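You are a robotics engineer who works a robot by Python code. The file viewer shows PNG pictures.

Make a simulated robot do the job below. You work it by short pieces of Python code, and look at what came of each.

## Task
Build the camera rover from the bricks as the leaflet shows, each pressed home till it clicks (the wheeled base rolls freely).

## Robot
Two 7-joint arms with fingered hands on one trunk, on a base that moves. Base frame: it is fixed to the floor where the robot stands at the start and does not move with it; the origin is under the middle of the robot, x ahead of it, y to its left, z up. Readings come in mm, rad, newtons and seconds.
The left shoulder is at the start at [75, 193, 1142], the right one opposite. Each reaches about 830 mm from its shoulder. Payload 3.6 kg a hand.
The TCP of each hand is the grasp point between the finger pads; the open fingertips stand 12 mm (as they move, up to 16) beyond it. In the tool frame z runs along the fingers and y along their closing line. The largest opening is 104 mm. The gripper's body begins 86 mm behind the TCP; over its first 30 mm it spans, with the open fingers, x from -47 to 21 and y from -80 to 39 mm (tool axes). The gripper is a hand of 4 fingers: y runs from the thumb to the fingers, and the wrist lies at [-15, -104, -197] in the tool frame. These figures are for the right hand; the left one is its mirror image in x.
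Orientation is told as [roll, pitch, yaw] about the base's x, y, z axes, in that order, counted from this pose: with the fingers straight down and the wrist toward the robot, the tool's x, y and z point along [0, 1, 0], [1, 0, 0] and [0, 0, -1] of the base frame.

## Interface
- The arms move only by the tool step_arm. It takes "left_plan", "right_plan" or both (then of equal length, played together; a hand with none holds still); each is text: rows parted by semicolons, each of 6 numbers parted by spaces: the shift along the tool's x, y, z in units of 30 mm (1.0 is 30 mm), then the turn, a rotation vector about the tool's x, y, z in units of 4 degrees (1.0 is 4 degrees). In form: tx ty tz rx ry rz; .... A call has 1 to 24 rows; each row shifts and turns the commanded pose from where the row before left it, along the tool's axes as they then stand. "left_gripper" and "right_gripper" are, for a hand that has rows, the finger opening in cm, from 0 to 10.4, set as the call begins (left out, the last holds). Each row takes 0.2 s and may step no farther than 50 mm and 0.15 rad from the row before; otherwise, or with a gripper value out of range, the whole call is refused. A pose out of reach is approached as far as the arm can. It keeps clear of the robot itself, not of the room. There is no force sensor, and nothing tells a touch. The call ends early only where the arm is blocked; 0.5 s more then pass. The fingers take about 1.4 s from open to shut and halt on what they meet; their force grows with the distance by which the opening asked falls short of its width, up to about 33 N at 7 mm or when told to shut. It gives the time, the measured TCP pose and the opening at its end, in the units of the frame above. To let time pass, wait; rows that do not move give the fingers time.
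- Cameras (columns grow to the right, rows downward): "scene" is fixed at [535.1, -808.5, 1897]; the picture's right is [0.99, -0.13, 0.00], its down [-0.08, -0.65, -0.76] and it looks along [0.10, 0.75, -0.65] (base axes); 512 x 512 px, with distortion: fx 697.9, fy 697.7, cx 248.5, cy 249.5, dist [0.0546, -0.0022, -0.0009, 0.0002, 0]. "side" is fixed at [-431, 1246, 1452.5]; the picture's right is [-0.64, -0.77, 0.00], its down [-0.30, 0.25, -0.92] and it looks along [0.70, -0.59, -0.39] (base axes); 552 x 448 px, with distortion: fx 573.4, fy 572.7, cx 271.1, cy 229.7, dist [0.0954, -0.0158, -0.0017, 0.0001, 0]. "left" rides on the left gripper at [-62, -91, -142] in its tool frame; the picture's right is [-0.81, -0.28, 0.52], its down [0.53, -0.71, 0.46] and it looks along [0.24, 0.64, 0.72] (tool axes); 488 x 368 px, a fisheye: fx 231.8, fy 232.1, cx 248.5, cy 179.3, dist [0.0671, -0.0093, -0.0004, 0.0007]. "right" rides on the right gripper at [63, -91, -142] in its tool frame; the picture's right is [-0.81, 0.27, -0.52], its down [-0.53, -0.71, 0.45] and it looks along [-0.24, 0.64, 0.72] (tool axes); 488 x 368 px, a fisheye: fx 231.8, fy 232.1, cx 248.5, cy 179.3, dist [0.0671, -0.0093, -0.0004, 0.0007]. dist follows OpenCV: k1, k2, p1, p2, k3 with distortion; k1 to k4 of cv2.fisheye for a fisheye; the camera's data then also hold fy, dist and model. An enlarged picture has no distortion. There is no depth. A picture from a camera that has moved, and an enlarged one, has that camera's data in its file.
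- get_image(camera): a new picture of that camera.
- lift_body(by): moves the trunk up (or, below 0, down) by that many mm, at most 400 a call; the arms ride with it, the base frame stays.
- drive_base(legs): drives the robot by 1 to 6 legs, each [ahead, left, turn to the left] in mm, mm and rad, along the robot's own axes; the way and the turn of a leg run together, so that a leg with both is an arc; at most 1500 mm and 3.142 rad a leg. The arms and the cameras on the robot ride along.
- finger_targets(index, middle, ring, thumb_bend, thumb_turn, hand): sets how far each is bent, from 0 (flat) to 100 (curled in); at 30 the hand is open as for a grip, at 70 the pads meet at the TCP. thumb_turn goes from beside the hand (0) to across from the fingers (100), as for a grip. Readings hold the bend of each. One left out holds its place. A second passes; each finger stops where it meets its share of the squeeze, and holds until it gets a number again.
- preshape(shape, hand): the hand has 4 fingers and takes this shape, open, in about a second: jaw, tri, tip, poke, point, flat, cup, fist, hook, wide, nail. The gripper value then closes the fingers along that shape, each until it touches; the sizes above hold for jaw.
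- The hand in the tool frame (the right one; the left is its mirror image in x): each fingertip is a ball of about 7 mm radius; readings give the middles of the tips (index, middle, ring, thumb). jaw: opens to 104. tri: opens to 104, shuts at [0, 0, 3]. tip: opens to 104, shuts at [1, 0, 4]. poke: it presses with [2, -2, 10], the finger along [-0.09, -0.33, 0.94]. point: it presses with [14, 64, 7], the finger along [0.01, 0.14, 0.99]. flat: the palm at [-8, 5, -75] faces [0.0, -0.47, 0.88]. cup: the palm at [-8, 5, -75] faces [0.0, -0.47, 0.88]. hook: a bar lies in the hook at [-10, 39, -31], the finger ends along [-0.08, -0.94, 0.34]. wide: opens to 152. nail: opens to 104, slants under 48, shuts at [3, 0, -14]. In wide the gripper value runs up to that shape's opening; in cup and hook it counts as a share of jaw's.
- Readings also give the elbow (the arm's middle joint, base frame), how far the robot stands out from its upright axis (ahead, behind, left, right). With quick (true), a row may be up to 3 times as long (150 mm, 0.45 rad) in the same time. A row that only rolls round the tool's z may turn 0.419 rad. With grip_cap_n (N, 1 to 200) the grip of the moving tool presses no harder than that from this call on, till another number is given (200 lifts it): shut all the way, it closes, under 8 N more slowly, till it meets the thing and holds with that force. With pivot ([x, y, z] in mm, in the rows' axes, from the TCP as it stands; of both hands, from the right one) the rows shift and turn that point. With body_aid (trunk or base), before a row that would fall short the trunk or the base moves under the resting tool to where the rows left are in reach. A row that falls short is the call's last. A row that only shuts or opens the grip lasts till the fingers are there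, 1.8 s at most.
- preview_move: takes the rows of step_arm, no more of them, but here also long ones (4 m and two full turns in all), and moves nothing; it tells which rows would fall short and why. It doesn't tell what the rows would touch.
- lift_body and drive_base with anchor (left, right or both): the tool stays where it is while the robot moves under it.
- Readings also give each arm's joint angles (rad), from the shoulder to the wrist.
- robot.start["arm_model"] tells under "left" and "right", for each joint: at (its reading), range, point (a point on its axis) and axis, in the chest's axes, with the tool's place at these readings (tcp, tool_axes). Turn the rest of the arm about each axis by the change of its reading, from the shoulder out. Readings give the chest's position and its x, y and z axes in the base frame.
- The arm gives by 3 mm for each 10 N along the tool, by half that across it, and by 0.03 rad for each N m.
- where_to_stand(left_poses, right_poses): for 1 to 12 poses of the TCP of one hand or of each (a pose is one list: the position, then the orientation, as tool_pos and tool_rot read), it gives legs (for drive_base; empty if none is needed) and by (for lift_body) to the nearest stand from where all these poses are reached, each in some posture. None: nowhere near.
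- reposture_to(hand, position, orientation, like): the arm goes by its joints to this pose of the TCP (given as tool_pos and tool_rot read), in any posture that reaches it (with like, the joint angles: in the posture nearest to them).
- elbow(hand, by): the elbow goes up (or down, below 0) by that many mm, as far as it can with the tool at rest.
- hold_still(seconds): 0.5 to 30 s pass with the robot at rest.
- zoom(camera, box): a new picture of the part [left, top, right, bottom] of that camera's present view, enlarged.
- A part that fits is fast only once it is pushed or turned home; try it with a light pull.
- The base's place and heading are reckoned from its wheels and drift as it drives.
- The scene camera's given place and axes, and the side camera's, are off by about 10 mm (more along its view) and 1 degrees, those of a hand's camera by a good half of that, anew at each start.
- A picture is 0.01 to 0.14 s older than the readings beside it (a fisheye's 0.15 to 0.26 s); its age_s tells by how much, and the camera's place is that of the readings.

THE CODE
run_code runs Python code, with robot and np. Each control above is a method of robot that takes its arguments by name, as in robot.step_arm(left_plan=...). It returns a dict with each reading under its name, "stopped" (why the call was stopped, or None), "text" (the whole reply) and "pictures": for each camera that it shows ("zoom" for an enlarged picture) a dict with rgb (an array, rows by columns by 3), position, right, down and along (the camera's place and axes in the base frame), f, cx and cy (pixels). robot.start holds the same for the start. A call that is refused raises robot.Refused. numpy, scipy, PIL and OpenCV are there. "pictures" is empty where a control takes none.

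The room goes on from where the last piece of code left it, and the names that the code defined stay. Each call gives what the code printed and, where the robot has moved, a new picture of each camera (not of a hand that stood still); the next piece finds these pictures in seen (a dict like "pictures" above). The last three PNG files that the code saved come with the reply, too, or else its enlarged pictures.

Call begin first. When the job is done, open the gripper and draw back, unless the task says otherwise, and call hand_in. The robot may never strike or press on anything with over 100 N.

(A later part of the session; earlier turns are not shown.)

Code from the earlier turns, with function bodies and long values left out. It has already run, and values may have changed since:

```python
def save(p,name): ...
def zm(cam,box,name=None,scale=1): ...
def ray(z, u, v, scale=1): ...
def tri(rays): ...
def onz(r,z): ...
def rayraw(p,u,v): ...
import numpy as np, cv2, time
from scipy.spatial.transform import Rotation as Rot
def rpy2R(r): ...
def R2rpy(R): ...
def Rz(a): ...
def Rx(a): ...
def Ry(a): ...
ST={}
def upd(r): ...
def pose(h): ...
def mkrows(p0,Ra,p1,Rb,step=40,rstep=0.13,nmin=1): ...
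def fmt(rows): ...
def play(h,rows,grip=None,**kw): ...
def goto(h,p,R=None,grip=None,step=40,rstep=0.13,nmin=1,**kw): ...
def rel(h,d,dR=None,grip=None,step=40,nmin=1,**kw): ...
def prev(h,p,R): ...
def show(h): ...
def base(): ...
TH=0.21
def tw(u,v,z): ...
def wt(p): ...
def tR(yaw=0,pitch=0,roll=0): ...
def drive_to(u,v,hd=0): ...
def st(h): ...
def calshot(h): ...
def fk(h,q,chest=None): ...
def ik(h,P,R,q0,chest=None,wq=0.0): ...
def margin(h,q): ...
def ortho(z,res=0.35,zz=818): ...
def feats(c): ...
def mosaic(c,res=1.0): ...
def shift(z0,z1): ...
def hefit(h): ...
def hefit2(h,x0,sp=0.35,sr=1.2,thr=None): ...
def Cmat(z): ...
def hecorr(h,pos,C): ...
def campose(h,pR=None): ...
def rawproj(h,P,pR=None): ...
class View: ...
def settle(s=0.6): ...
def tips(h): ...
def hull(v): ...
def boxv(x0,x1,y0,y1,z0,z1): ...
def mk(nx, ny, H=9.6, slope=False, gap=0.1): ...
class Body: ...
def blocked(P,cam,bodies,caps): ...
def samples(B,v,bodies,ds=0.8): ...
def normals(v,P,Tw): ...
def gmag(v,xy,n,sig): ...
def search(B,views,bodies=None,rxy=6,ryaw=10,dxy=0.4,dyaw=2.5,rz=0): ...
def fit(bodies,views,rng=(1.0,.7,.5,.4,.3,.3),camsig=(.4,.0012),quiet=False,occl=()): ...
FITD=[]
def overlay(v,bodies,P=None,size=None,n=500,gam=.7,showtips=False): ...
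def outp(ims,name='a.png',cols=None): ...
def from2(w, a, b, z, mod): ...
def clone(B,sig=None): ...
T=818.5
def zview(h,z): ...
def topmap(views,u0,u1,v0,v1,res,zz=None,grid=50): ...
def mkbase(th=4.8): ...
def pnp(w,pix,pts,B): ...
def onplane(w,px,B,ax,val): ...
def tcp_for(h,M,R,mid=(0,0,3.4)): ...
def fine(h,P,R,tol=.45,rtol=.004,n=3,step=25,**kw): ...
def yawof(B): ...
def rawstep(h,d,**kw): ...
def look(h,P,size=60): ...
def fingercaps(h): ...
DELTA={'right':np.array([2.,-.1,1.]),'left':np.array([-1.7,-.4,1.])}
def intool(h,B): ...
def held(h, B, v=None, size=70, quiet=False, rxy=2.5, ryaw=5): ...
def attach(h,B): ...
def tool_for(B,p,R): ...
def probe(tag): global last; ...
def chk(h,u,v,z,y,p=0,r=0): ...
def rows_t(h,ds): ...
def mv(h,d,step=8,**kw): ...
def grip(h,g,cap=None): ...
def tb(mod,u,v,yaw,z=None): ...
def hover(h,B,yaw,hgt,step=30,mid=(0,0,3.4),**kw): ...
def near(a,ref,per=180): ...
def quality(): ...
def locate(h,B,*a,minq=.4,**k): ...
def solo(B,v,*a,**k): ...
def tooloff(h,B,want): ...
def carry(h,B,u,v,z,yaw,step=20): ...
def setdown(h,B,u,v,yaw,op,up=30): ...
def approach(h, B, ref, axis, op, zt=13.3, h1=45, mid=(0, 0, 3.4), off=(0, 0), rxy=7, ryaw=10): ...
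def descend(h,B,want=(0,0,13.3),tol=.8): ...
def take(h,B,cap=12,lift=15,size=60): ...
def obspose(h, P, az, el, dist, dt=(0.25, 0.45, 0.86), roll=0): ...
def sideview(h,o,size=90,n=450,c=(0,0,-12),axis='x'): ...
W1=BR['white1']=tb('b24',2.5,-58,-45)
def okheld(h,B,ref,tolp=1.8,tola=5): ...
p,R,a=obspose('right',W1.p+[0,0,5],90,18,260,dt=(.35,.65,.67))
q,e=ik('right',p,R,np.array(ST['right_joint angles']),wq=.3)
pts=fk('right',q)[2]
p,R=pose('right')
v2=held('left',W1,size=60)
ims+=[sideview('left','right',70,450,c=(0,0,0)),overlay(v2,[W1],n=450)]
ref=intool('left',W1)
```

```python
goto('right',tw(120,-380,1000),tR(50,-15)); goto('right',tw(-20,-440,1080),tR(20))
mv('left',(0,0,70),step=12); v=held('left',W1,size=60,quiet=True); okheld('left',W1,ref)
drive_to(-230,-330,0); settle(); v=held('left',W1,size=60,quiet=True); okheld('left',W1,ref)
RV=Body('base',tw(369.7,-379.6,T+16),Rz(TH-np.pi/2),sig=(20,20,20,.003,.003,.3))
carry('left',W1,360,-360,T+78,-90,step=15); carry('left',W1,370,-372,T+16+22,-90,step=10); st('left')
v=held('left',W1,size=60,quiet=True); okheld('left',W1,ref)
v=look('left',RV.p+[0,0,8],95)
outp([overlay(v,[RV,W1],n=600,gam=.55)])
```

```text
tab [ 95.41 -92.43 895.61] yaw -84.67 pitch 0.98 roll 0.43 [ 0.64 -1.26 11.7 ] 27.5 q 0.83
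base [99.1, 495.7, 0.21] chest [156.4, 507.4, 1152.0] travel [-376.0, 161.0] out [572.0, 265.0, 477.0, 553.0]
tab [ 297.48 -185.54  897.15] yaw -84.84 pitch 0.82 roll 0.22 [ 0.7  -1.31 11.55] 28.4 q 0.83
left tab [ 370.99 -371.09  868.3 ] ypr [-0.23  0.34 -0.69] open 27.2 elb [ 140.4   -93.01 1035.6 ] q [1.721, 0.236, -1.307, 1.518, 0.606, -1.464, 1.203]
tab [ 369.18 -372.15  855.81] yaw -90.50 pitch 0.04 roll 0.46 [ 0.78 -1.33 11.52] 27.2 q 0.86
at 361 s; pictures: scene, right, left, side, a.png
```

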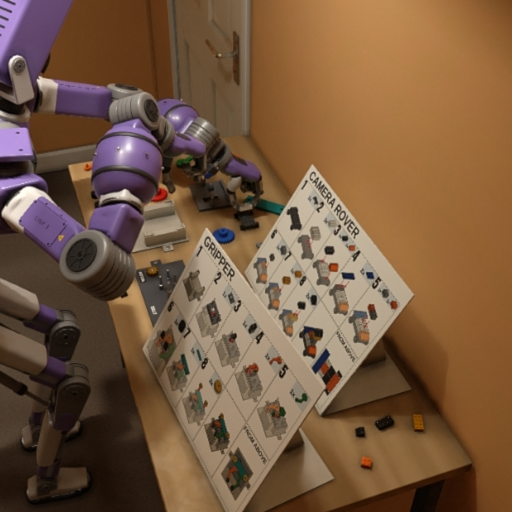

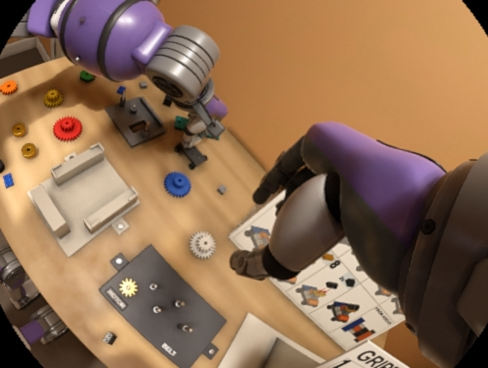

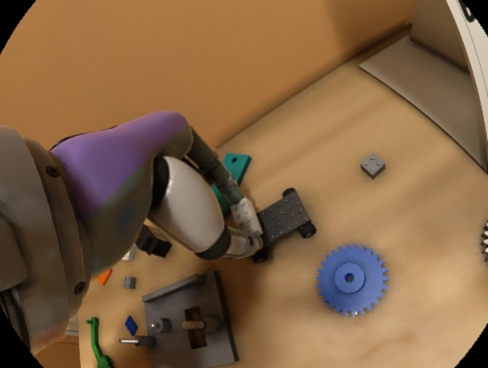

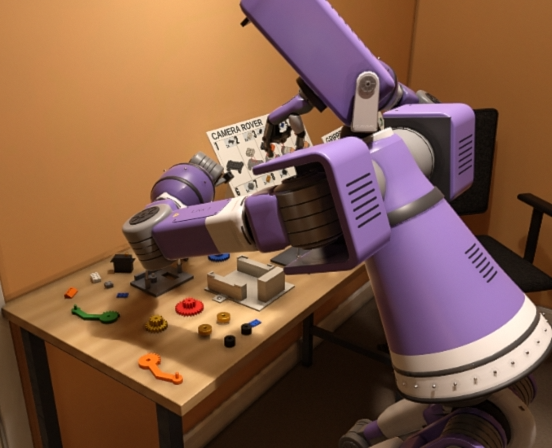

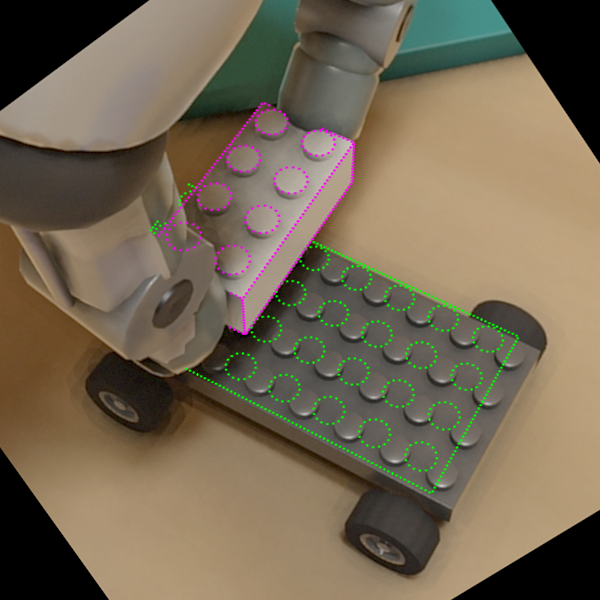

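```python
src=r'''
def level(B): B.R=Rz(np.arctan2(B.R[1,0],B.R[0,0]))
def slot_err(B,slot):
    # brick pose relative to its slot, in the rover frame (x, y, z, roll, pitch, yaw)
    d=RV.R.T@(B.p-RV.p)-np.array(slot,float); e=np.degrees(Rot.from_matrix(RV.R.T@B.R).as_euler('xyz')); return np.r_[d,e]
def meas(h,B,slot,size=78,rs=2.0,holding=True,quiet=False,c=None,bs=1.5):
    p,R=pose(h)
    if holding: B.p=p+R@B.rel[0]; B.R=R@B.rel[1]
    B.sig=np.array([5,5,5,.1,.1,.1]); level(RV); RV.sig=np.array([20,20,3,.006,.006,.3])
    v=look(h,(RV.p+RV.R@np.array([4,0,slot[2]+3])) if c is None else c,size)
    search(B,[v],[RV,B],rxy=bs,ryaw=0 if holding else 5); search(RV,[v],[RV,B],rxy=rs,ryaw=0 if rs<=2 else 5)
    fit([RV,B],[v],rng=(.8,.5,.4,.3,.3),quiet=True)
    qs=[(abs(e)<1).sum()/max(1,d[7]) for d,e in FITD]
    if holding: attach(h,B)
    e=slot_err(B,slot); globals()['LV']=v
    if not quiet: print('err xyz',e[:3],'rpy',e[3:],'q',np.round(qs,2),'| RV',wt(RV.p),'%.1f'%yawof(RV),'intool',intool(h,B),ST[h+'_opening'])
    if min(qs)<.35 or len(qs)<2: outp([overlay(v,[RV,B],n=600,gam=.55)]); raise RuntimeError('poor fit')
    return e
def correct(h,B,slot,dz,rot=True,gain=1.,step=4):
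    # move so that the brick stands dz over its slot
    p,R=pose(h); tp=RV.p+RV.R@(np.array(slot,float)+[0,0,dz]); dR=RV.R@B.R.T if rot else np.eye(3)
    P=B.p+gain*(tp-B.p)+dR@(p-B.p); goto(h,P,dR@R,step=step); settle(.5)
'''
open('lib12.py','w').write(src); exec(src)
RV.p=RV.p+Rz(TH)@np.array([-1.5,-3.5,0])
SL=(-8,0,0)
e=meas('left',W1,SL,size=95,rs=3)
correct('left',W1,SL,6); e=meas('left',W1,SL)
outp([overlay(LV,[RV,W1],n=600,gam=.55)])
```

```text
err xyz [-3.45  0.   20.94] rpy [0.   0.06 0.27] q [0.8  0.89] | RV [ 368.84 -383.76  835.26] -90.6 intool [ 0.61 -1.59 11.12] 27.2
err xyz [-0.16  1.18  6.2 ] rpy [ 0.29 -0.16 -0.4 ] q [0.81 0.82] | RV [ 368.05 -383.35  834.97] -90.4 intool [ 0.68 -1.5  11.35] 27.2
at 363 s; pictures: scene, left, side, a.png
```

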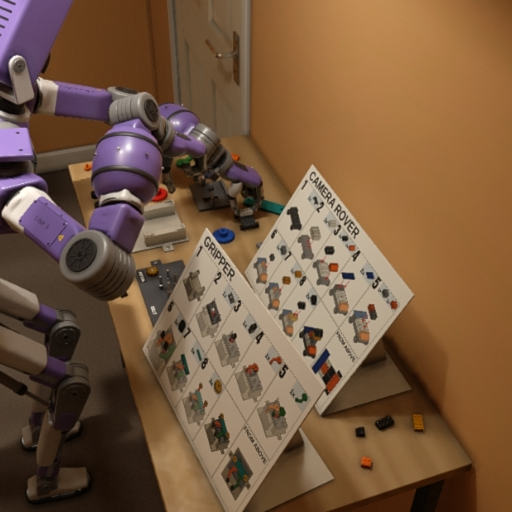

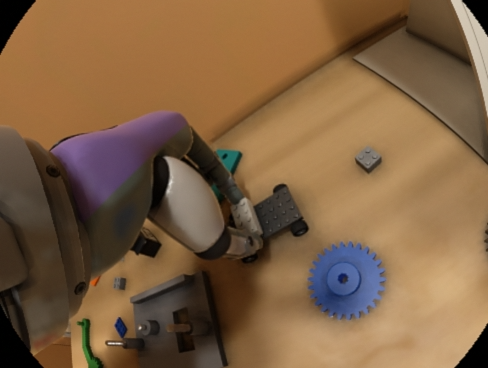

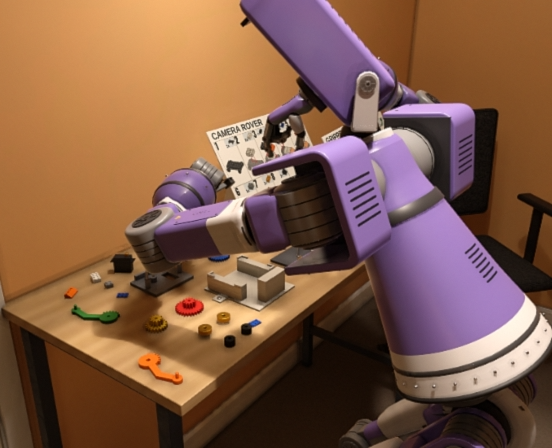

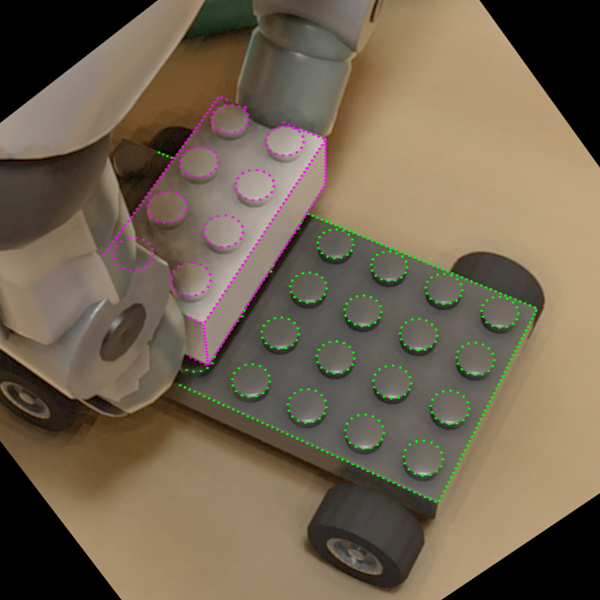

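```python
def servo(h,B,slot,dz=3.0,tol=.35,n=8,**k):
    e=slot_err(B,slot)
    for i in range(n):
        rot=abs(e[3:]).max()>.7
        correct(h,B,slot,dz,rot=rot,gain=1. if i<1 else .8); e=meas(h,B,slot,**k)
        if abs(e[:2]).max()<tol and abs(e[3:]).max()<1 and abs(e[2]-dz)<.9: return True
    return False
ok=servo('left',W1,SL); print(ok)
if ok:
    for i in range(4):
        mv('left',(0,0,-1.1)); e=meas('left',W1,SL)
        if abs(e[:2]).max()>1.: break
outp([overlay(LV,[RV,W1],n=600,gam=.55)])
```

```text
err xyz [-0.57  0.31  2.84] rpy [ 0.46 -0.05 -0.47] q [0.8  0.85] | RV [ 368.04 -384.89  835.04] -90.4 intool [ 0.84 -1.19 11.65] 27.2
err xyz [0.2  0.63 3.06] rpy [-1.31 -0.05 -1.25] q [0.81 0.85] | RV [ 368.77 -383.77  836.14] -90.5 intool [ 0.9  -0.7  11.52] 27.8
err xyz [ 0.42 -0.55  4.02] rpy [-0.33 -0.05  0.12] q [0.8  0.83] | RV [ 367.18 -384.16  835.85] -90.4 intool [ 0.85 -0.82 11.34] 27.8
err xyz [-0.78 -0.36  3.14] rpy [-0.61  0.    1.75] q [0.81 0.83] | RV [ 366.52 -384.45  834.96] -90.4 intool [ 1.1  -1.2  10.98] 29.0
err xyz [ 0.45 -0.52  3.11] rpy [-0.16 -0.34  0.22] q [0.81 0.82] | RV [ 369.1  -384.04  834.9 ] -90.4 intool [ 1.18 -1.03 11.16] 29.0
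err xyz [0.47 0.54 3.03] rpy [-0.28 -0.28  0.29] q [0.82 0.84] | RV [ 368.43 -383.99  835.09] -90.5 intool [ 1.17 -1.04 11.15] 29.0
err xyz [-0.04  0.61  2.87] rpy [ 0.48  0.01 -0.18] q [0.83 0.83] | RV [ 368.38 -383.99  835.15] -90.5 intool [ 1.32 -1.2  11.25] 28.5
err xyz [-0.13 -0.55  3.04] rpy [ 0.39 -0.1  -0.18] q [0.81 0.81] | RV [ 367.89 -384.19  835.95] -90.5 intool [ 1.21 -1.4  11.08] 28.5
False
at 371 s; pictures: scene, left, side, a.png
```

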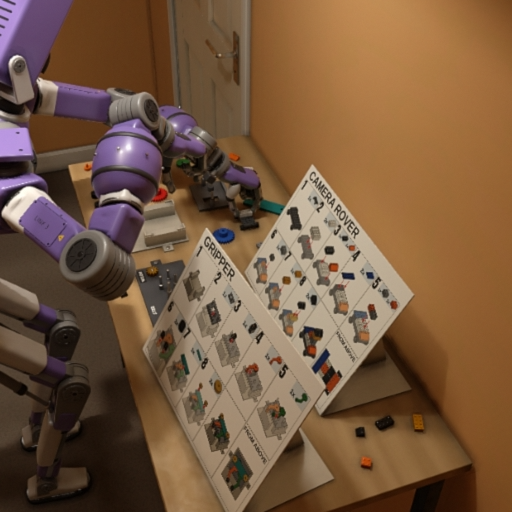

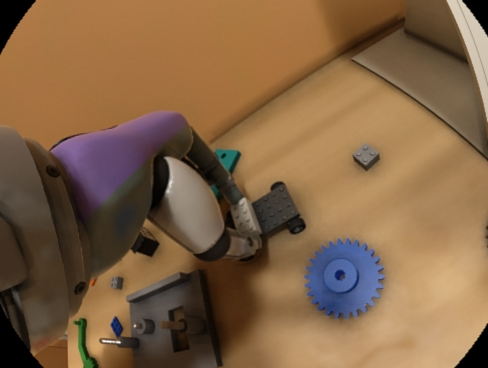

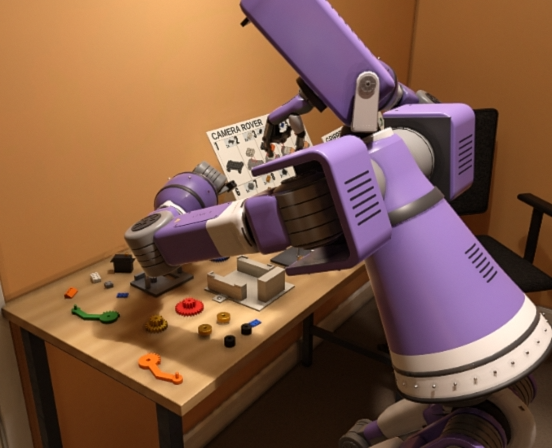

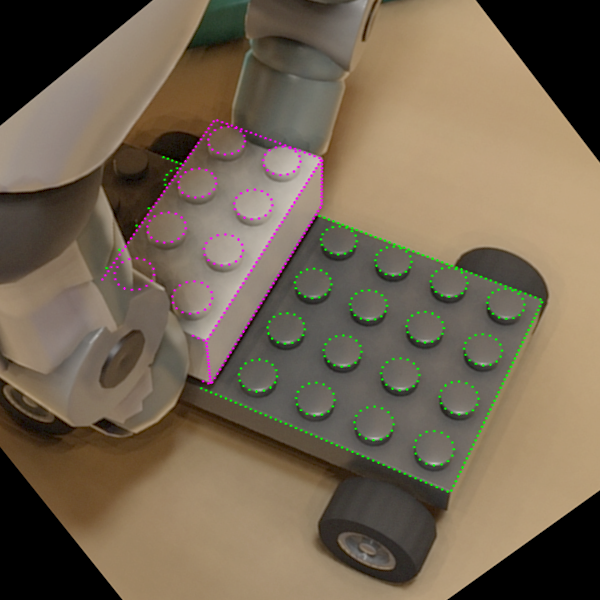

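```python
def mvr(h,d,**k): return mv(h,Rz(-TH)@RV.R@np.array(d,float),**k)
for i in range(5):
    mvr('left',(0,.25 if i==0 else 0,-1.1)); e=meas('left',W1,SL)
    if abs(e[:2]).max()>1.2 or abs(e[3:]).max()>4: break
outp([overlay(LV,[RV,W1],n=600,gam=.55)])
```

```text
err xyz [-0.43 -0.33  1.79] rpy [ 0.44  0.05 -0.17] q [0.79 0.84] | RV [ 368.05 -383.83  835.25] -90.5 intool [ 1.39 -1.13 11.32] 28.5
err xyz [-0.39 -0.17  1.35] rpy [ 0.21  1.   -0.33] q [0.81 0.83] | RV [ 367.96 -383.66  835.33] -90.5 intool [ 1.6  -1.05 11.18] 28.5
err xyz [-0.24  0.2   1.03] rpy [ 0.53  0.47 -0.01] q [0.8  0.84] | RV [ 367.44 -383.93  835.84] -90.9 intool [ 1.45 -1.47 10.58] 28.4
err xyz [-0.28  0.29  0.95] rpy [ 0.65  0.69 -0.04] q [0.81 0.84] | RV [ 367.59 -383.83  835.63] -90.9 intool [ 1.59 -1.22 10.48] 28.7
err xyz [-0.28  0.24  1.01] rpy [ 0.59  0.64 -0.08] q [0.82 0.83] | RV [ 366.82 -381.98  835.1 ] -90.9 intool [ 1.58 -0.92 10.06] 28.7
at 376 s; pictures: scene, left, side, a.png
```

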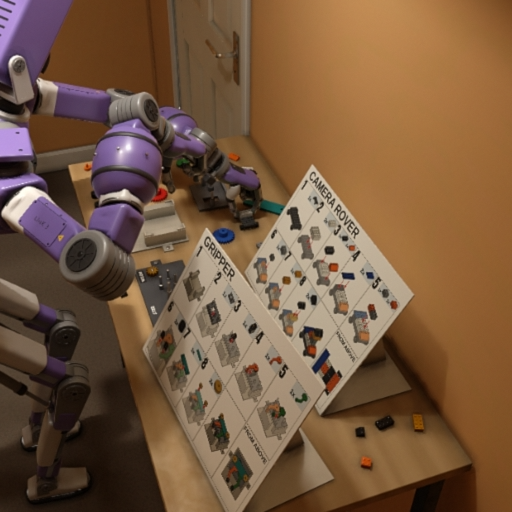

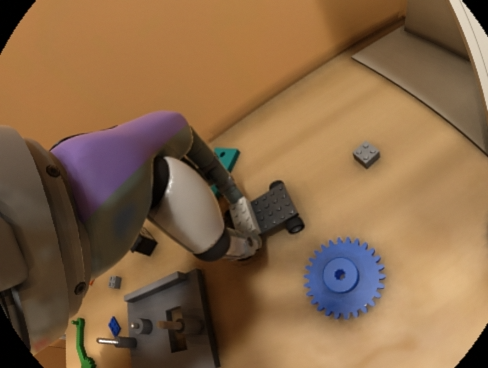

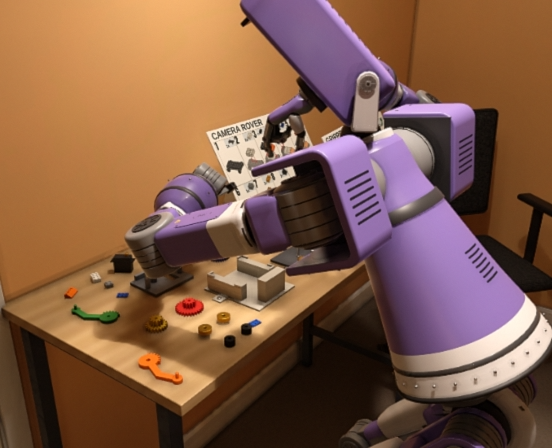

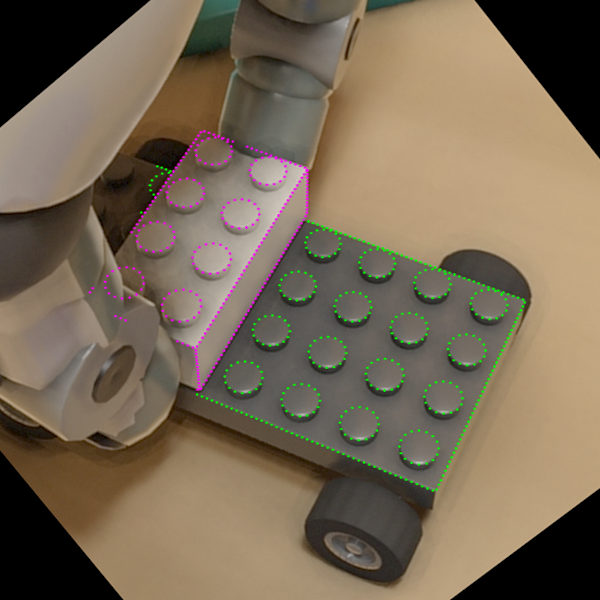

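```python
for i in range(6):
    kw={'grip_cap_n':10} if i==1 else {}
    mvr('left',(0,0,-1.5),**kw); e=meas('left',W1,SL); print('   tcp',wt(pose('left')[0]),ST['left_fingertips'][0],ST['left_fingertips'][3])
    if abs(e[:2]).max()>1.2 or abs(e[3:]).max()>4 or e[2]<.1: break
outp([overlay(LV,[RV,W1],n=600,gam=.55)])
```

```text
err xyz [-0.31  0.34  0.88] rpy [ 0.61  0.68 -0.12] q [0.8  0.83] | RV [ 366.94 -382.22  835.15] -90.9 intool [ 1.62 -0.96  9.64] 28.7
   tcp [ 368.51 -373.63  846.7 ] [-0.2, 20.7, 3.2] [-0.4, -23.4, 3.6]
err xyz [-0.21  0.06  1.18] rpy [0.18 0.67 0.09] q [0.82 0.83] | RV [ 368.22 -383.29  836.38] -91.0 intool [ 1.58 -1.51  8.71] 29.1
   tcp [ 370.1  -374.79  847.3 ] [-0.2, 19.3, 3.4] [0.7, -21.6, 2.9]
err xyz [-0.32  0.38  0.83] rpy [ 0.49  0.58 -0.11] q [0.83 0.83] | RV [ 368.04 -384.69  835.84] -90.8 intool [ 1.72 -1.21  8.8 ] 29.2
   tcp [ 369.91 -376.18  846.5 ] [-0.2, 19.3, 3.4] [0.7, -21.6, 2.9]
err xyz [-0.21  0.08  1.19] rpy [ 0.27  0.68 -0.06] q [0.82 0.88] | RV [ 367.91 -384.32  835.89] -90.9 intool [ 1.52 -1.51  8.08] 29.2
   tcp [ 369.8  -375.74  846.2 ] [-0.2, 19.3, 3.4] [0.7, -21.6, 2.9]
err xyz [-0.37  0.5   0.67] rpy [ 0.52  0.45 -0.14] q [0.81 0.82] | RV [ 367.76 -384.39  835.29] -90.9 intool [ 1.72 -1.22  7.9 ] 29.2
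   tcp [ 369.78 -375.84  844.9 ] [-0.2, 19.3, 3.4] [0.8, -23.2, 2.4]
err xyz [-0.35  0.43  0.74] rpy [ 0.37  0.58 -0.05] q [0.83 0.79] | RV [ 367.05 -384.32  835.62] -90.9 intool [ 1.64 -1.5   7.29] 29.4
   tcp [ 369.29 -375.74  844.7 ] [-0.2, 19.3, 3.4] [1.1, -23.8, 3.1]
at 382 s; pictures: scene, left, side, a.png
```

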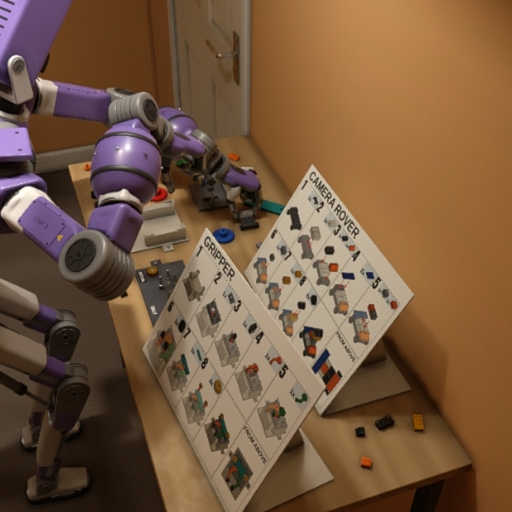

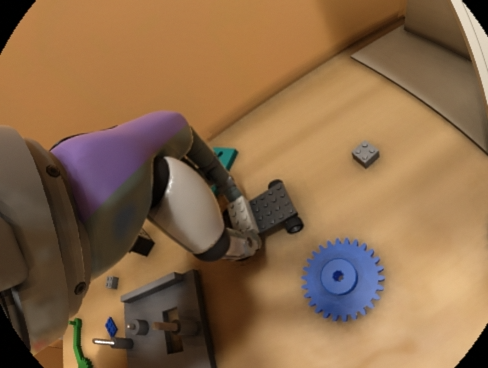

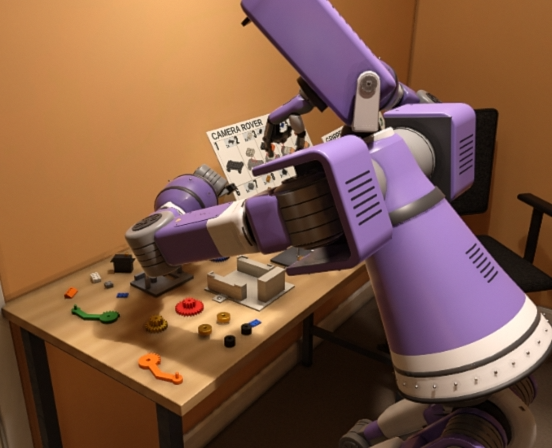

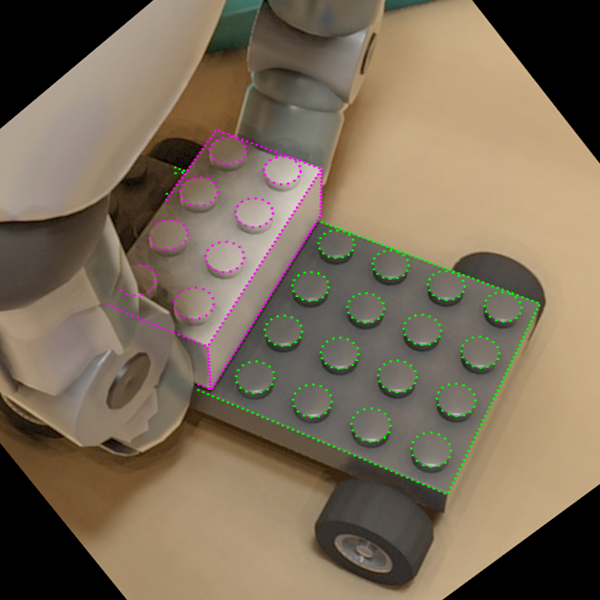

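```python
for i in range(3):
    mvr('left',(0,0,2.4)); e=meas('left',W1,SL)
grip('left',44); mv('left',(0,0,22),step=6)
e=meas('left',W1,SL,holding=False); vL=LV
p,R,a=obspose('right',RV.p,48,27,300,dt=(.2,.6,.78)); chk('right',*a)
outp([overlay(LV,[RV,W1],n=500,gam=.55)])
```

```text
err xyz [-0.28  0.3   0.9 ] rpy [ 0.3   0.75 -0.02] q [0.83 0.82] | RV [ 368.19 -386.53  835.75] -90.9 intool [ 1.32 -1.69  6.99] 28.2
err xyz [-0.22  0.19  1.  ] rpy [0.25 0.68 0.02] q [0.82 0.84] | RV [ 368.34 -385.84  835.65] -90.9 intool [ 1.38 -1.28  7.51] 27.7
err xyz [-0.32  0.37  0.78] rpy [0.25 0.7  0.04] q [0.8  0.84] | RV [ 368.5  -385.23  834.99] -91.0 intool [ 1.5  -1.06  8.3 ] 27.7
 opening 43.9 tips [-0.3, 28.2, 3.9] [0.3, -30.4, 3.3]
err xyz [-0.28  0.46  0.61] rpy [0.52 0.45 0.07] q [0.77 0.86] | RV [ 367.39 -384.29  834.99] -90.9 intool [ 0.92 -1.66 27.86] 43.9
right (np.float64(341.0), np.float64(-554.0), np.float64(881.0), np.float64(35.0), np.float64(-25.0), 0) err 0.0 q [ 1.44  1.23 -1.19  1.87  1.29 -0.32  0.02] marg 0.64 elb [ -43. -809. 1072.] | every row is in reach
at 388 s; pictures: scene, left, side, a.png
```

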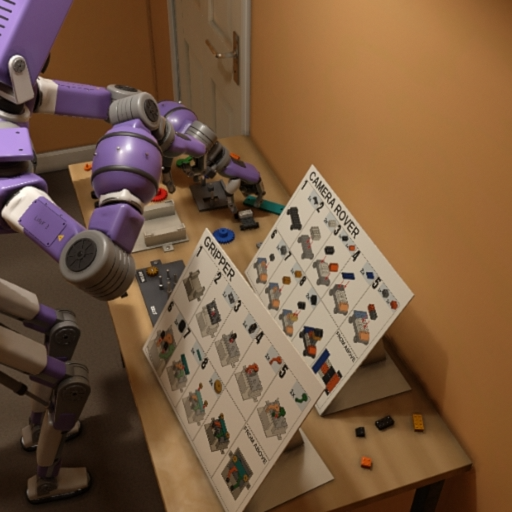

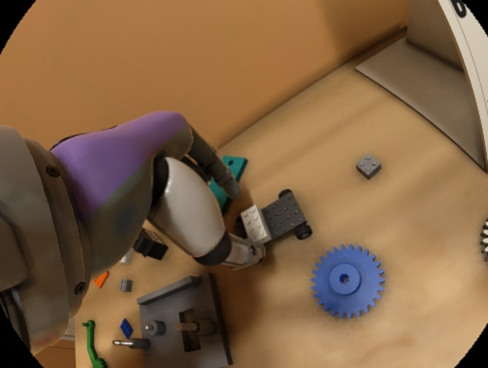

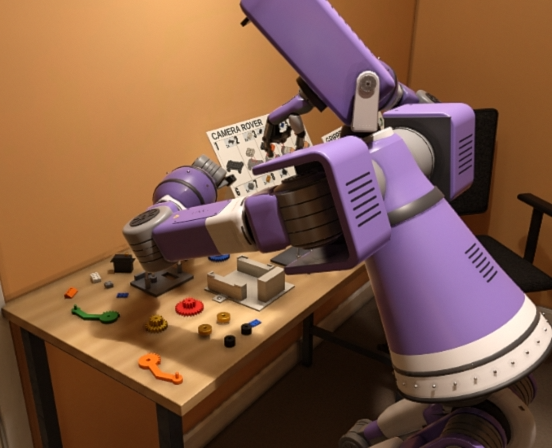

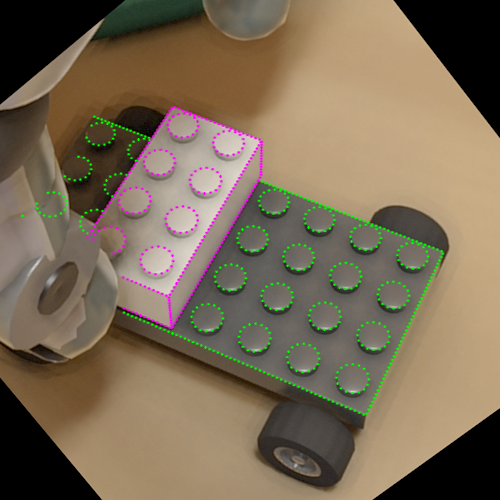

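```python
def zstar(B,slot,v):
    e=slot_err(B,slot); d=RV.R.T@(B.p+[0,0,5]-v.pos); d/=np.linalg.norm(d); t=-(e[:2]@d[:2])/(d[:2]@d[:2]); return (e[:3]+t*d).round(2)
print(zstar(W1,SL,LV))
mv('left',(0,0,25)); upd(robot.preshape(shape='poke',hand='left')); settle(); print(ST['left_fingertips'],ST['left_bend'],ST['left_opening'])
e=meas('left',W1,SL,holding=False,size=110); print(zstar(W1,SL,LV))
p,R=pose('left'); v=look('left',p,110)
outp([overlay(v,[RV,W1],n=500,gam=.55,showtips=True)])
```

```text
[0.   0.   1.38]
[[-1.3, 0.9, 3.0], [8.8, -3.8, -45.9], [24.9, -7.0, -54.5], [-6.6, -2.8, -40.8]] [71.0, 93.0, 95.0, 100.0, 100.0] 0.0
err xyz [-0.16  0.26  0.9 ] rpy [0.36 0.68 0.19] q [0.78 0.89] | RV [ 367.94 -384.54  835.16] -91.0 intool [ 2.07 -2.15 52.09] 0.0
[0.  0.  1.4]
at 392 s; pictures: scene, left, side, a.png
```

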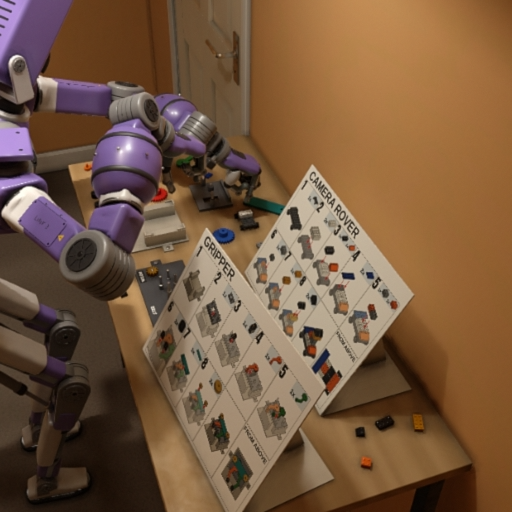

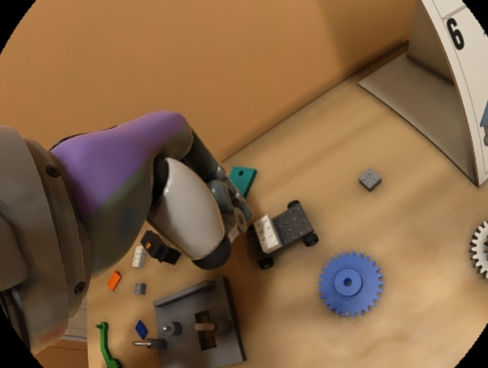

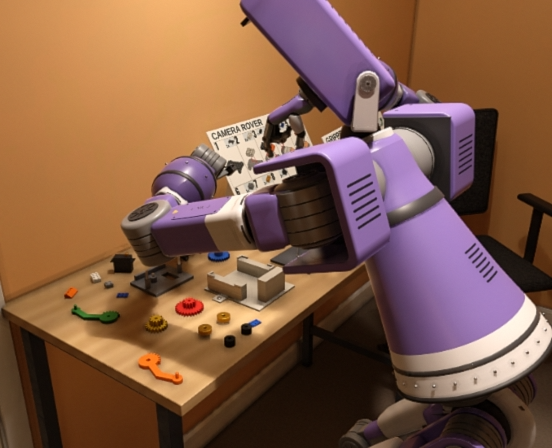

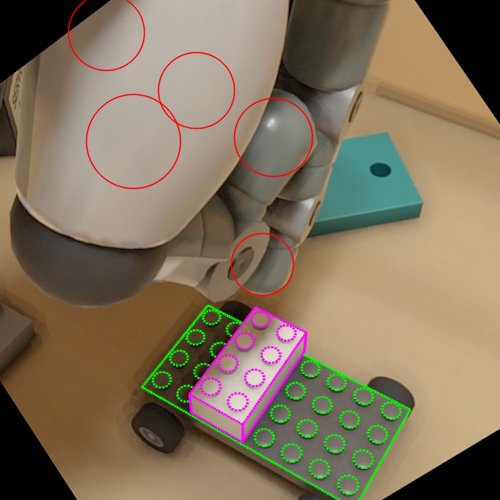

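```python
src=r'''
def zstar(B,slot,v):
    e=slot_err(B,slot); d=RV.R.T@(B.p+[0,0,5]-v.pos); d/=np.linalg.norm(d); t=-(e[:2]@d[:2])/(d[:2]@d[:2]); return (e[:3]+t*d).round(2)
def mvr(h,d,**k): return mv(h,Rz(-TH)@RV.R@np.array(d,float),**k)
def seat(h,B,slot,size=80,c=None,rs=2.0):
    # both on the table; B follows RV
    rel=RV.R.T@(B.p-RV.p),RV.R.T@B.R
    v=look(h,(RV.p+RV.R@np.array([4,0,slot[2]+3])) if c is None else c,size)
    level(RV); RV.sig=np.array([20,20,3,.006,.006,.3]); search(RV,[v],[RV,B],rxy=rs,ryaw=2.5)
    B.p=RV.p+RV.R@rel[0]; B.R=RV.R@rel[1]; B.sig=np.array([5,5,5,.1,.1,.1]); search(B,[v],[RV,B],rxy=.8,ryaw=0,rz=1.5,dxy=.4)
    fit([RV,B],[v],rng=(.6,.5,.4,.3,.3),quiet=True); globals()['LV']=v
    qs=[(abs(e)<1).sum()/max(1,d[7]) for d,e in FITD]; e=slot_err(B,slot); z=zstar(B,slot,v)
    print('z*',z,'err',e[:3],'rpy',e[3:],'q',np.round(qs,2),'RV',wt(RV.p),'%.1f'%yawof(RV),'intool',intool(h,B),'tip',ST[h+'_fingertips'][0]); return z,e,qs
'''
open('lib13.py','w').write(src); exec(src)
mv('left',tooloff('left',W1,(-1.3,1.5,26)),step=6); seat('left',W1,SL)
mv('left',tooloff('left',W1,(-1.3,1.5,22))); seat('left',W1,SL); tot=0
for i in range(9):
    mv('left',(0,0,-2)); tot+=2; print(tot,end=' '); z,e,qs=seat('left',W1,SL)
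    if z[2]<.5 or abs(e[3:]).max()>4 or abs(intool('left',W1)[:2]-[-1.3,1.5]).max()>5: break
outp([overlay(LV,[RV,W1],n=500,gam=.55)])
```

```text
z* [-0.1  -0.06  1.44] err [-0.2   0.13  1.13] rpy [0.27 0.68 0.1 ] q [0.73 0.9 ] RV [ 367.59 -384.8   835.99] -91.0 intool [-1.86  0.99 26.45] tip [-1.3, 0.9, 3.0]
z* [-0.1  -0.06  1.46] err [-0.17  0.06  1.27] rpy [0.25 0.73 0.14] q [0.72 0.9 ] RV [ 366.93 -384.26  835.31] -91.0 intool [-0.85  1.49 22.39] tip [-1.3, 0.9, 3.0]
2 z* [-0.11 -0.06  1.46] err [-0.17  0.04  1.3 ] rpy [0.19 0.81 0.17] q [0.73 0.88] RV [ 368.76 -383.81  833.96] -91.4 intool [-0.78  2.7  20.44] tip [-1.3, 0.9, 3.0]
4 z* [-0.06 -0.04  2.16] err [-0.05 -0.07  2.2 ] rpy [ 0.    1.   -0.72] q [0.53 0.85] RV [ 369.96 -385.01  835.75] -90.5 intool [-0.93  1.9  19.15] tip [-2.4, -0.4, 3.0]
6 z* [-0.11 -0.06  1.45] err [-0.11 -0.05  1.44] rpy [0.03 0.76 0.14] q [0.72 0.86] RV [ 368.24 -385.39  835.38] -91.3 intool [-0.5   2.69 19.99] tip [-1.9, -0.2, 3.1]
8 z* [-0.11 -0.06  1.47] err [-0.13 -0.02  1.4 ] rpy [-0.01  0.87  0.12] q [0.74 0.85] RV [ 367.92 -385.64  835.5 ] -91.2 intool [-0.67  2.63 19.53] tip [-1.5, 0.2, 2.8]
10 z* [-0.08 -0.05  1.4 ] err [-0.19  0.14  1.12] rpy [0.14 1.24 0.15] q [0.74 0.83] RV [ 368.86 -385.85  835.45] -91.4 intool [-0.38  2.81 19.86] tip [-1.6, 0.5, 2.8]
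12 z* [-0.08 -0.04  1.33] err [-0.12  0.03  1.22] rpy [0.05 1.73 0.12] q [0.74 0.84] RV [ 367.43 -384.68  834.73] -91.3 intool [-0.37  2.4  19.58] tip [-1.6, 0.5, 2.8]
14 z* [-0.13 -0.08  1.09] err [-0.25  0.12  0.8 ] rpy [0.01 6.48 0.08] q [0.75 0.83] RV [ 368.17 -384.22  835.96] -91.3 intool [ 0.41  2.26 18.96] tip [-1.8, -0.4, 2.6]
at 404 s; pictures: scene, left, side, a.png
```

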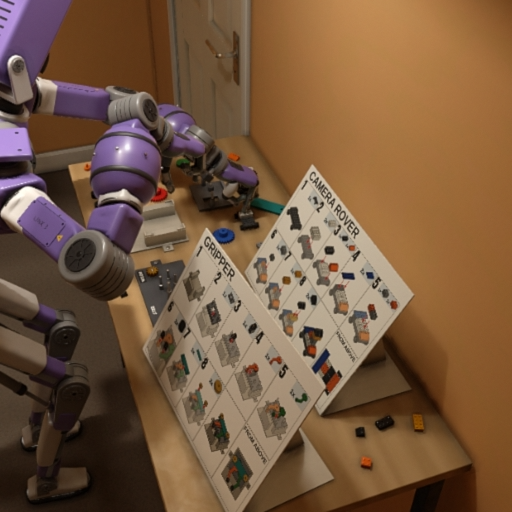

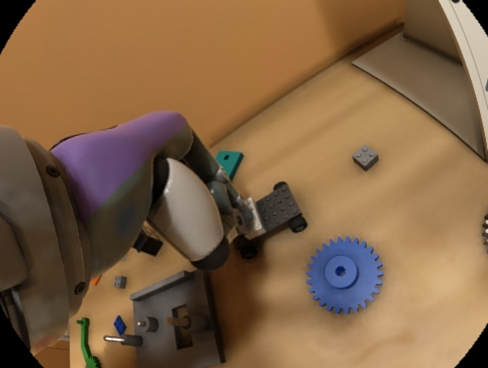

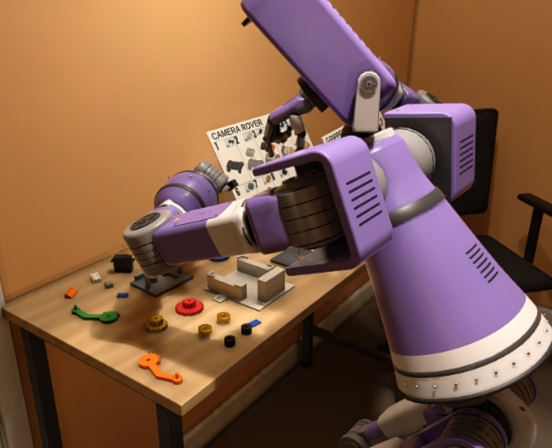

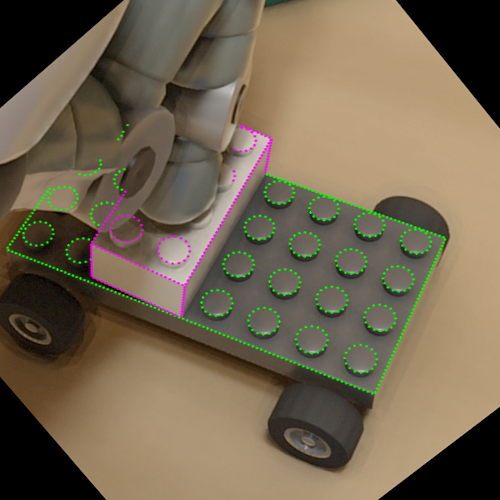

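```python
mv('left',(0,0,15),step=4); z,e,qs=seat('left',W1,SL)
outp([overlay(LV,[RV,W1],n=500,gam=.55,showtips=True)])
```

```text
z* [0.41 0.22 4.44] err [-2.1   4.84 -2.35] rpy [ 4.11  5.81 -0.97] q [0.28 0.45] RV [ 367.76 -382.43  836.61] -88.5 intool [ 2.97  6.17 25.09] tip [-1.9, 1.9, 3.3]
at 405 s; pictures: scene, left, side, a.png
```

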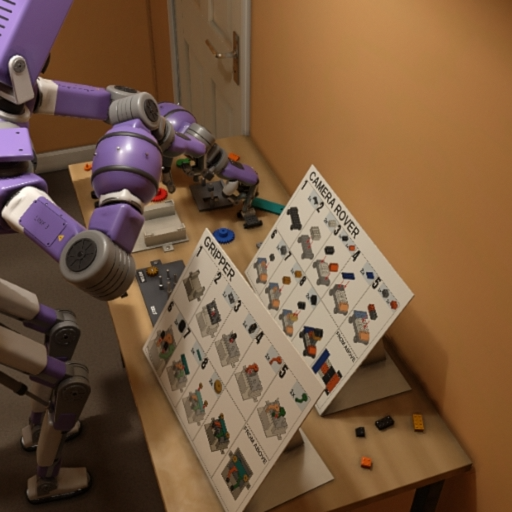

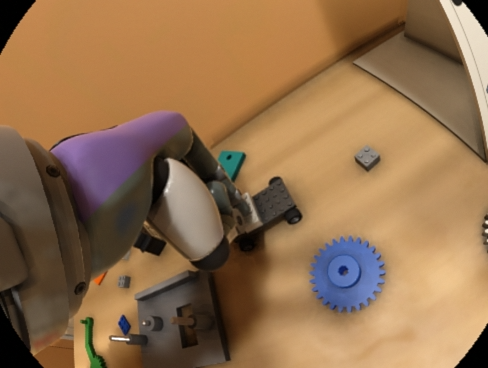

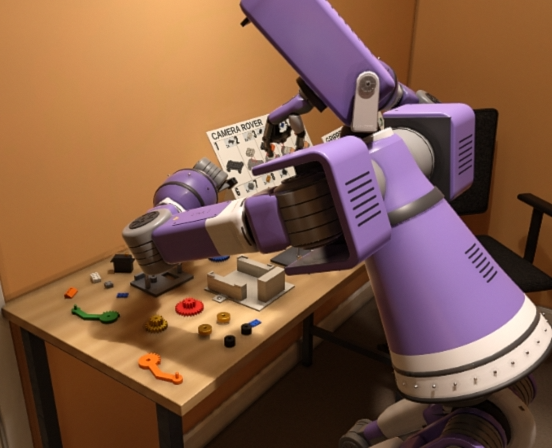

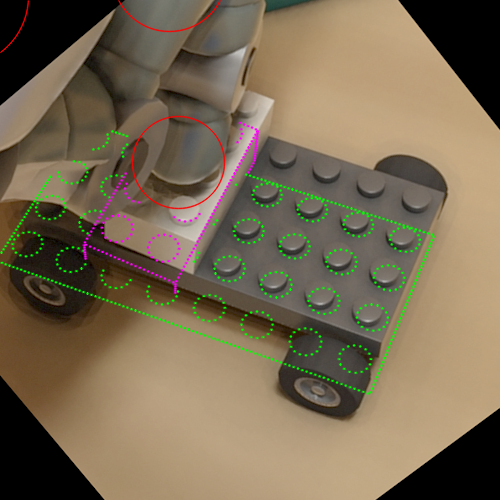

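```python
st('left')
mv('left',(0,0,18),step=6)
def reset_rel(B,slot,dz): B.p=RV.p+RV.R@(np.array(slot,float)+[0,0,dz]); B.R=RV.R.copy()
RV.p[2]=T+16.5; reset_rel(W1,SL,1.2)
z,e,qs=seat('left',W1,SL,rs=10,size=100); z,e,qs=seat('left',W1,SL); st('left')
outp([overlay(LV,[RV,W1],n=600,gam=.55)])
```

```text
left tab [ 365.87 -373.06  860.2 ] ypr [-0.92 -1.49 -0.69] open 0.0 elb [ 136.34  -89.49 1030.7 ] q [1.698, 0.248, -1.326, 1.557, 0.557, -1.449, 1.227]
z* [0.68 0.32 2.42] err [0.14 1.46 0.69] rpy [ 0.23  6.   -1.76] q [0.39 0.81] RV [ 376.49 -381.15  835.83] -86.5 intool [ 2.53 10.48 40.46] tip [-1.8, 0.2, 2.3]
z* [-0.06 -0.03  0.92] err [-0.12  0.08  0.75] rpy [0.2  5.83 0.17] q [0.74 0.87] RV [ 377.85 -381.28  835.38] -88.9 intool [ 2.59 10.76 40.84] tip [-1.8, 0.2, 2.3]
left tab [ 366.32 -373.36  877.7 ] ypr [-0.92 -1.49 -0.69] open 0.0 elb [ 140.46  -87.91 1038.2 ] q [1.723, 0.248, -1.304, 1.573, 0.581, -1.482, 1.215]
at 407 s; pictures: scene, left, side, a.png
```

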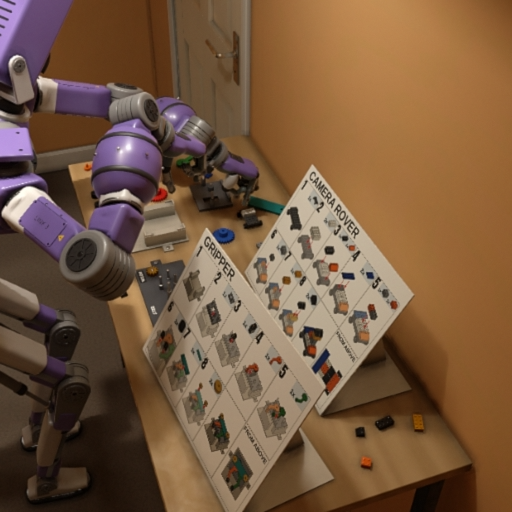

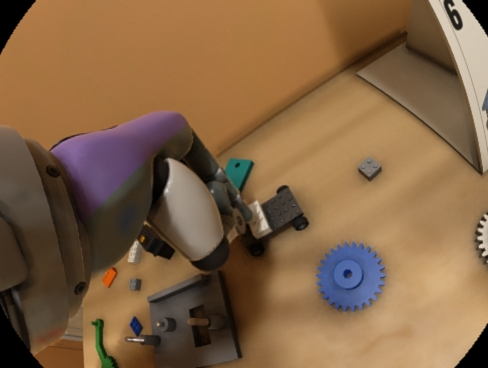

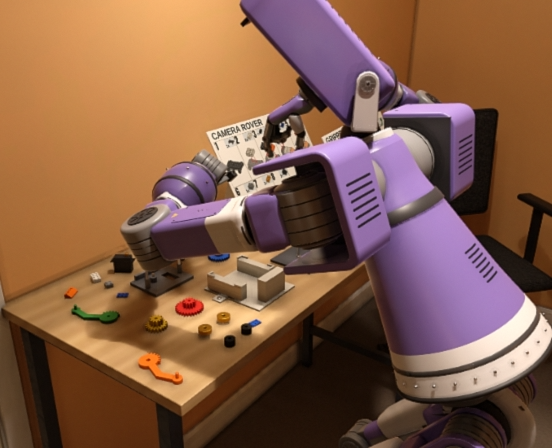

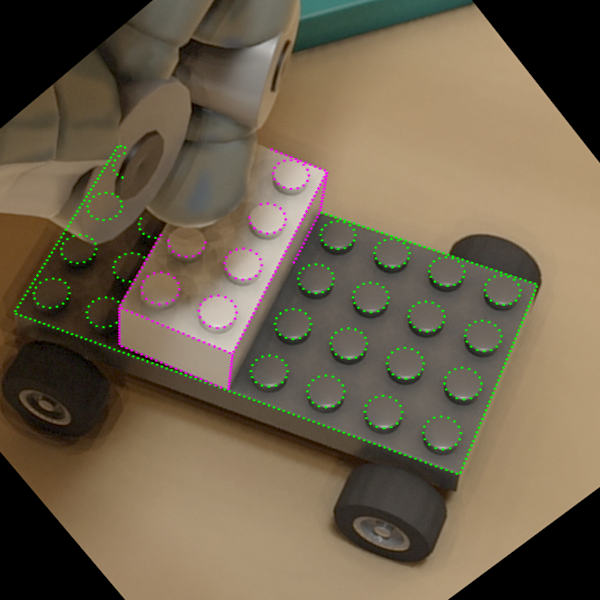

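```python
src=r'''
def aim(h,B,want,yaw=None,step=6):
    R=tR(yawof(RV)+90 if yaw is None else yaw); goto(h,B.p-R@(np.array(want,float)+DELTA[h]),R,step=step); settle(.5)
def unload(h,d):
    mv(h,(0,0,d),step=1.0)
'''
open('lib14.py','w').write(src); exec(src)
aim('left',W1,(-5.5,2,26)); seat('left',W1,SL)
mv('left',tooloff('left',W1,(-5.5,2,21.5))); seat('left',W1,SL); tot=0
for i in range(9):
    d=4 if i<2 else 2
    mv('left',(0,0,-d),step=2); tot+=d; print(tot,end=' '); z,e,qs=seat('left',W1,SL)
    if z[2]<.15 or abs(e[3:]).max()>8 or tot>=18 or min(qs)<.5: break
st('left')
outp([overlay(LV,[RV,W1],n=500,gam=.55)])
```

```text
z* [-0.13 -0.08  1.03] err [-0.23  0.1   0.73] rpy [0.24 6.11 0.13] q [0.74 0.85] RV [ 377.6  -380.96  835.04] -88.9 intool [-4.87  1.06 26.17] tip [-1.8, 0.2, 2.3]
z* [-0.09 -0.05  0.94] err [-0.11 -0.02  0.88] rpy [-0.04  5.77  0.05] q [0.73 0.83] RV [ 376.95 -379.75  835.63] -88.8 intool [-5.01  1.95 21.62] tip [-1.8, 0.2, 2.3]
4 z* [-0.14 -0.08  1.09] err [-0.21  0.04  0.9 ] rpy [-0.06  6.25  0.08] q [0.71 0.85] RV [ 377.62 -380.    834.86] -88.9 intool [-4.54  1.62 19.97] tip [-3.1, -0.4, 3.0]
8 z* [-0.13 -0.08  1.08] err [-0.26  0.14  0.72] rpy [0.08 6.21 0.14] q [0.72 0.91] RV [ 378.07 -379.47  836.8 ] -88.9 intool [-4.51  1.55 19.34] tip [-2.9, -0.5, 1.9]
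10 z* [ 0.12  0.07 -0.29] err [-0.06  0.36 -0.76] rpy [0.02 5.28 1.2 ] q [0.47 0.87] RV [ 376.29 -381.28  836.31] -90.1 intool [-4.63  1.4  19.5 ] tip [-2.0, -0.6, 2.8]
left tab [ 375.4  -366.71  856.  ] ypr [ 1.09 -0.34 -0.57] open 0.0 elb [ 137.55  -96.29 1030.5 ] q [1.712, 0.237, -1.325, 1.497, 0.581, -1.442, 1.223]
at 414 s; pictures: scene, left, side, a.png
```

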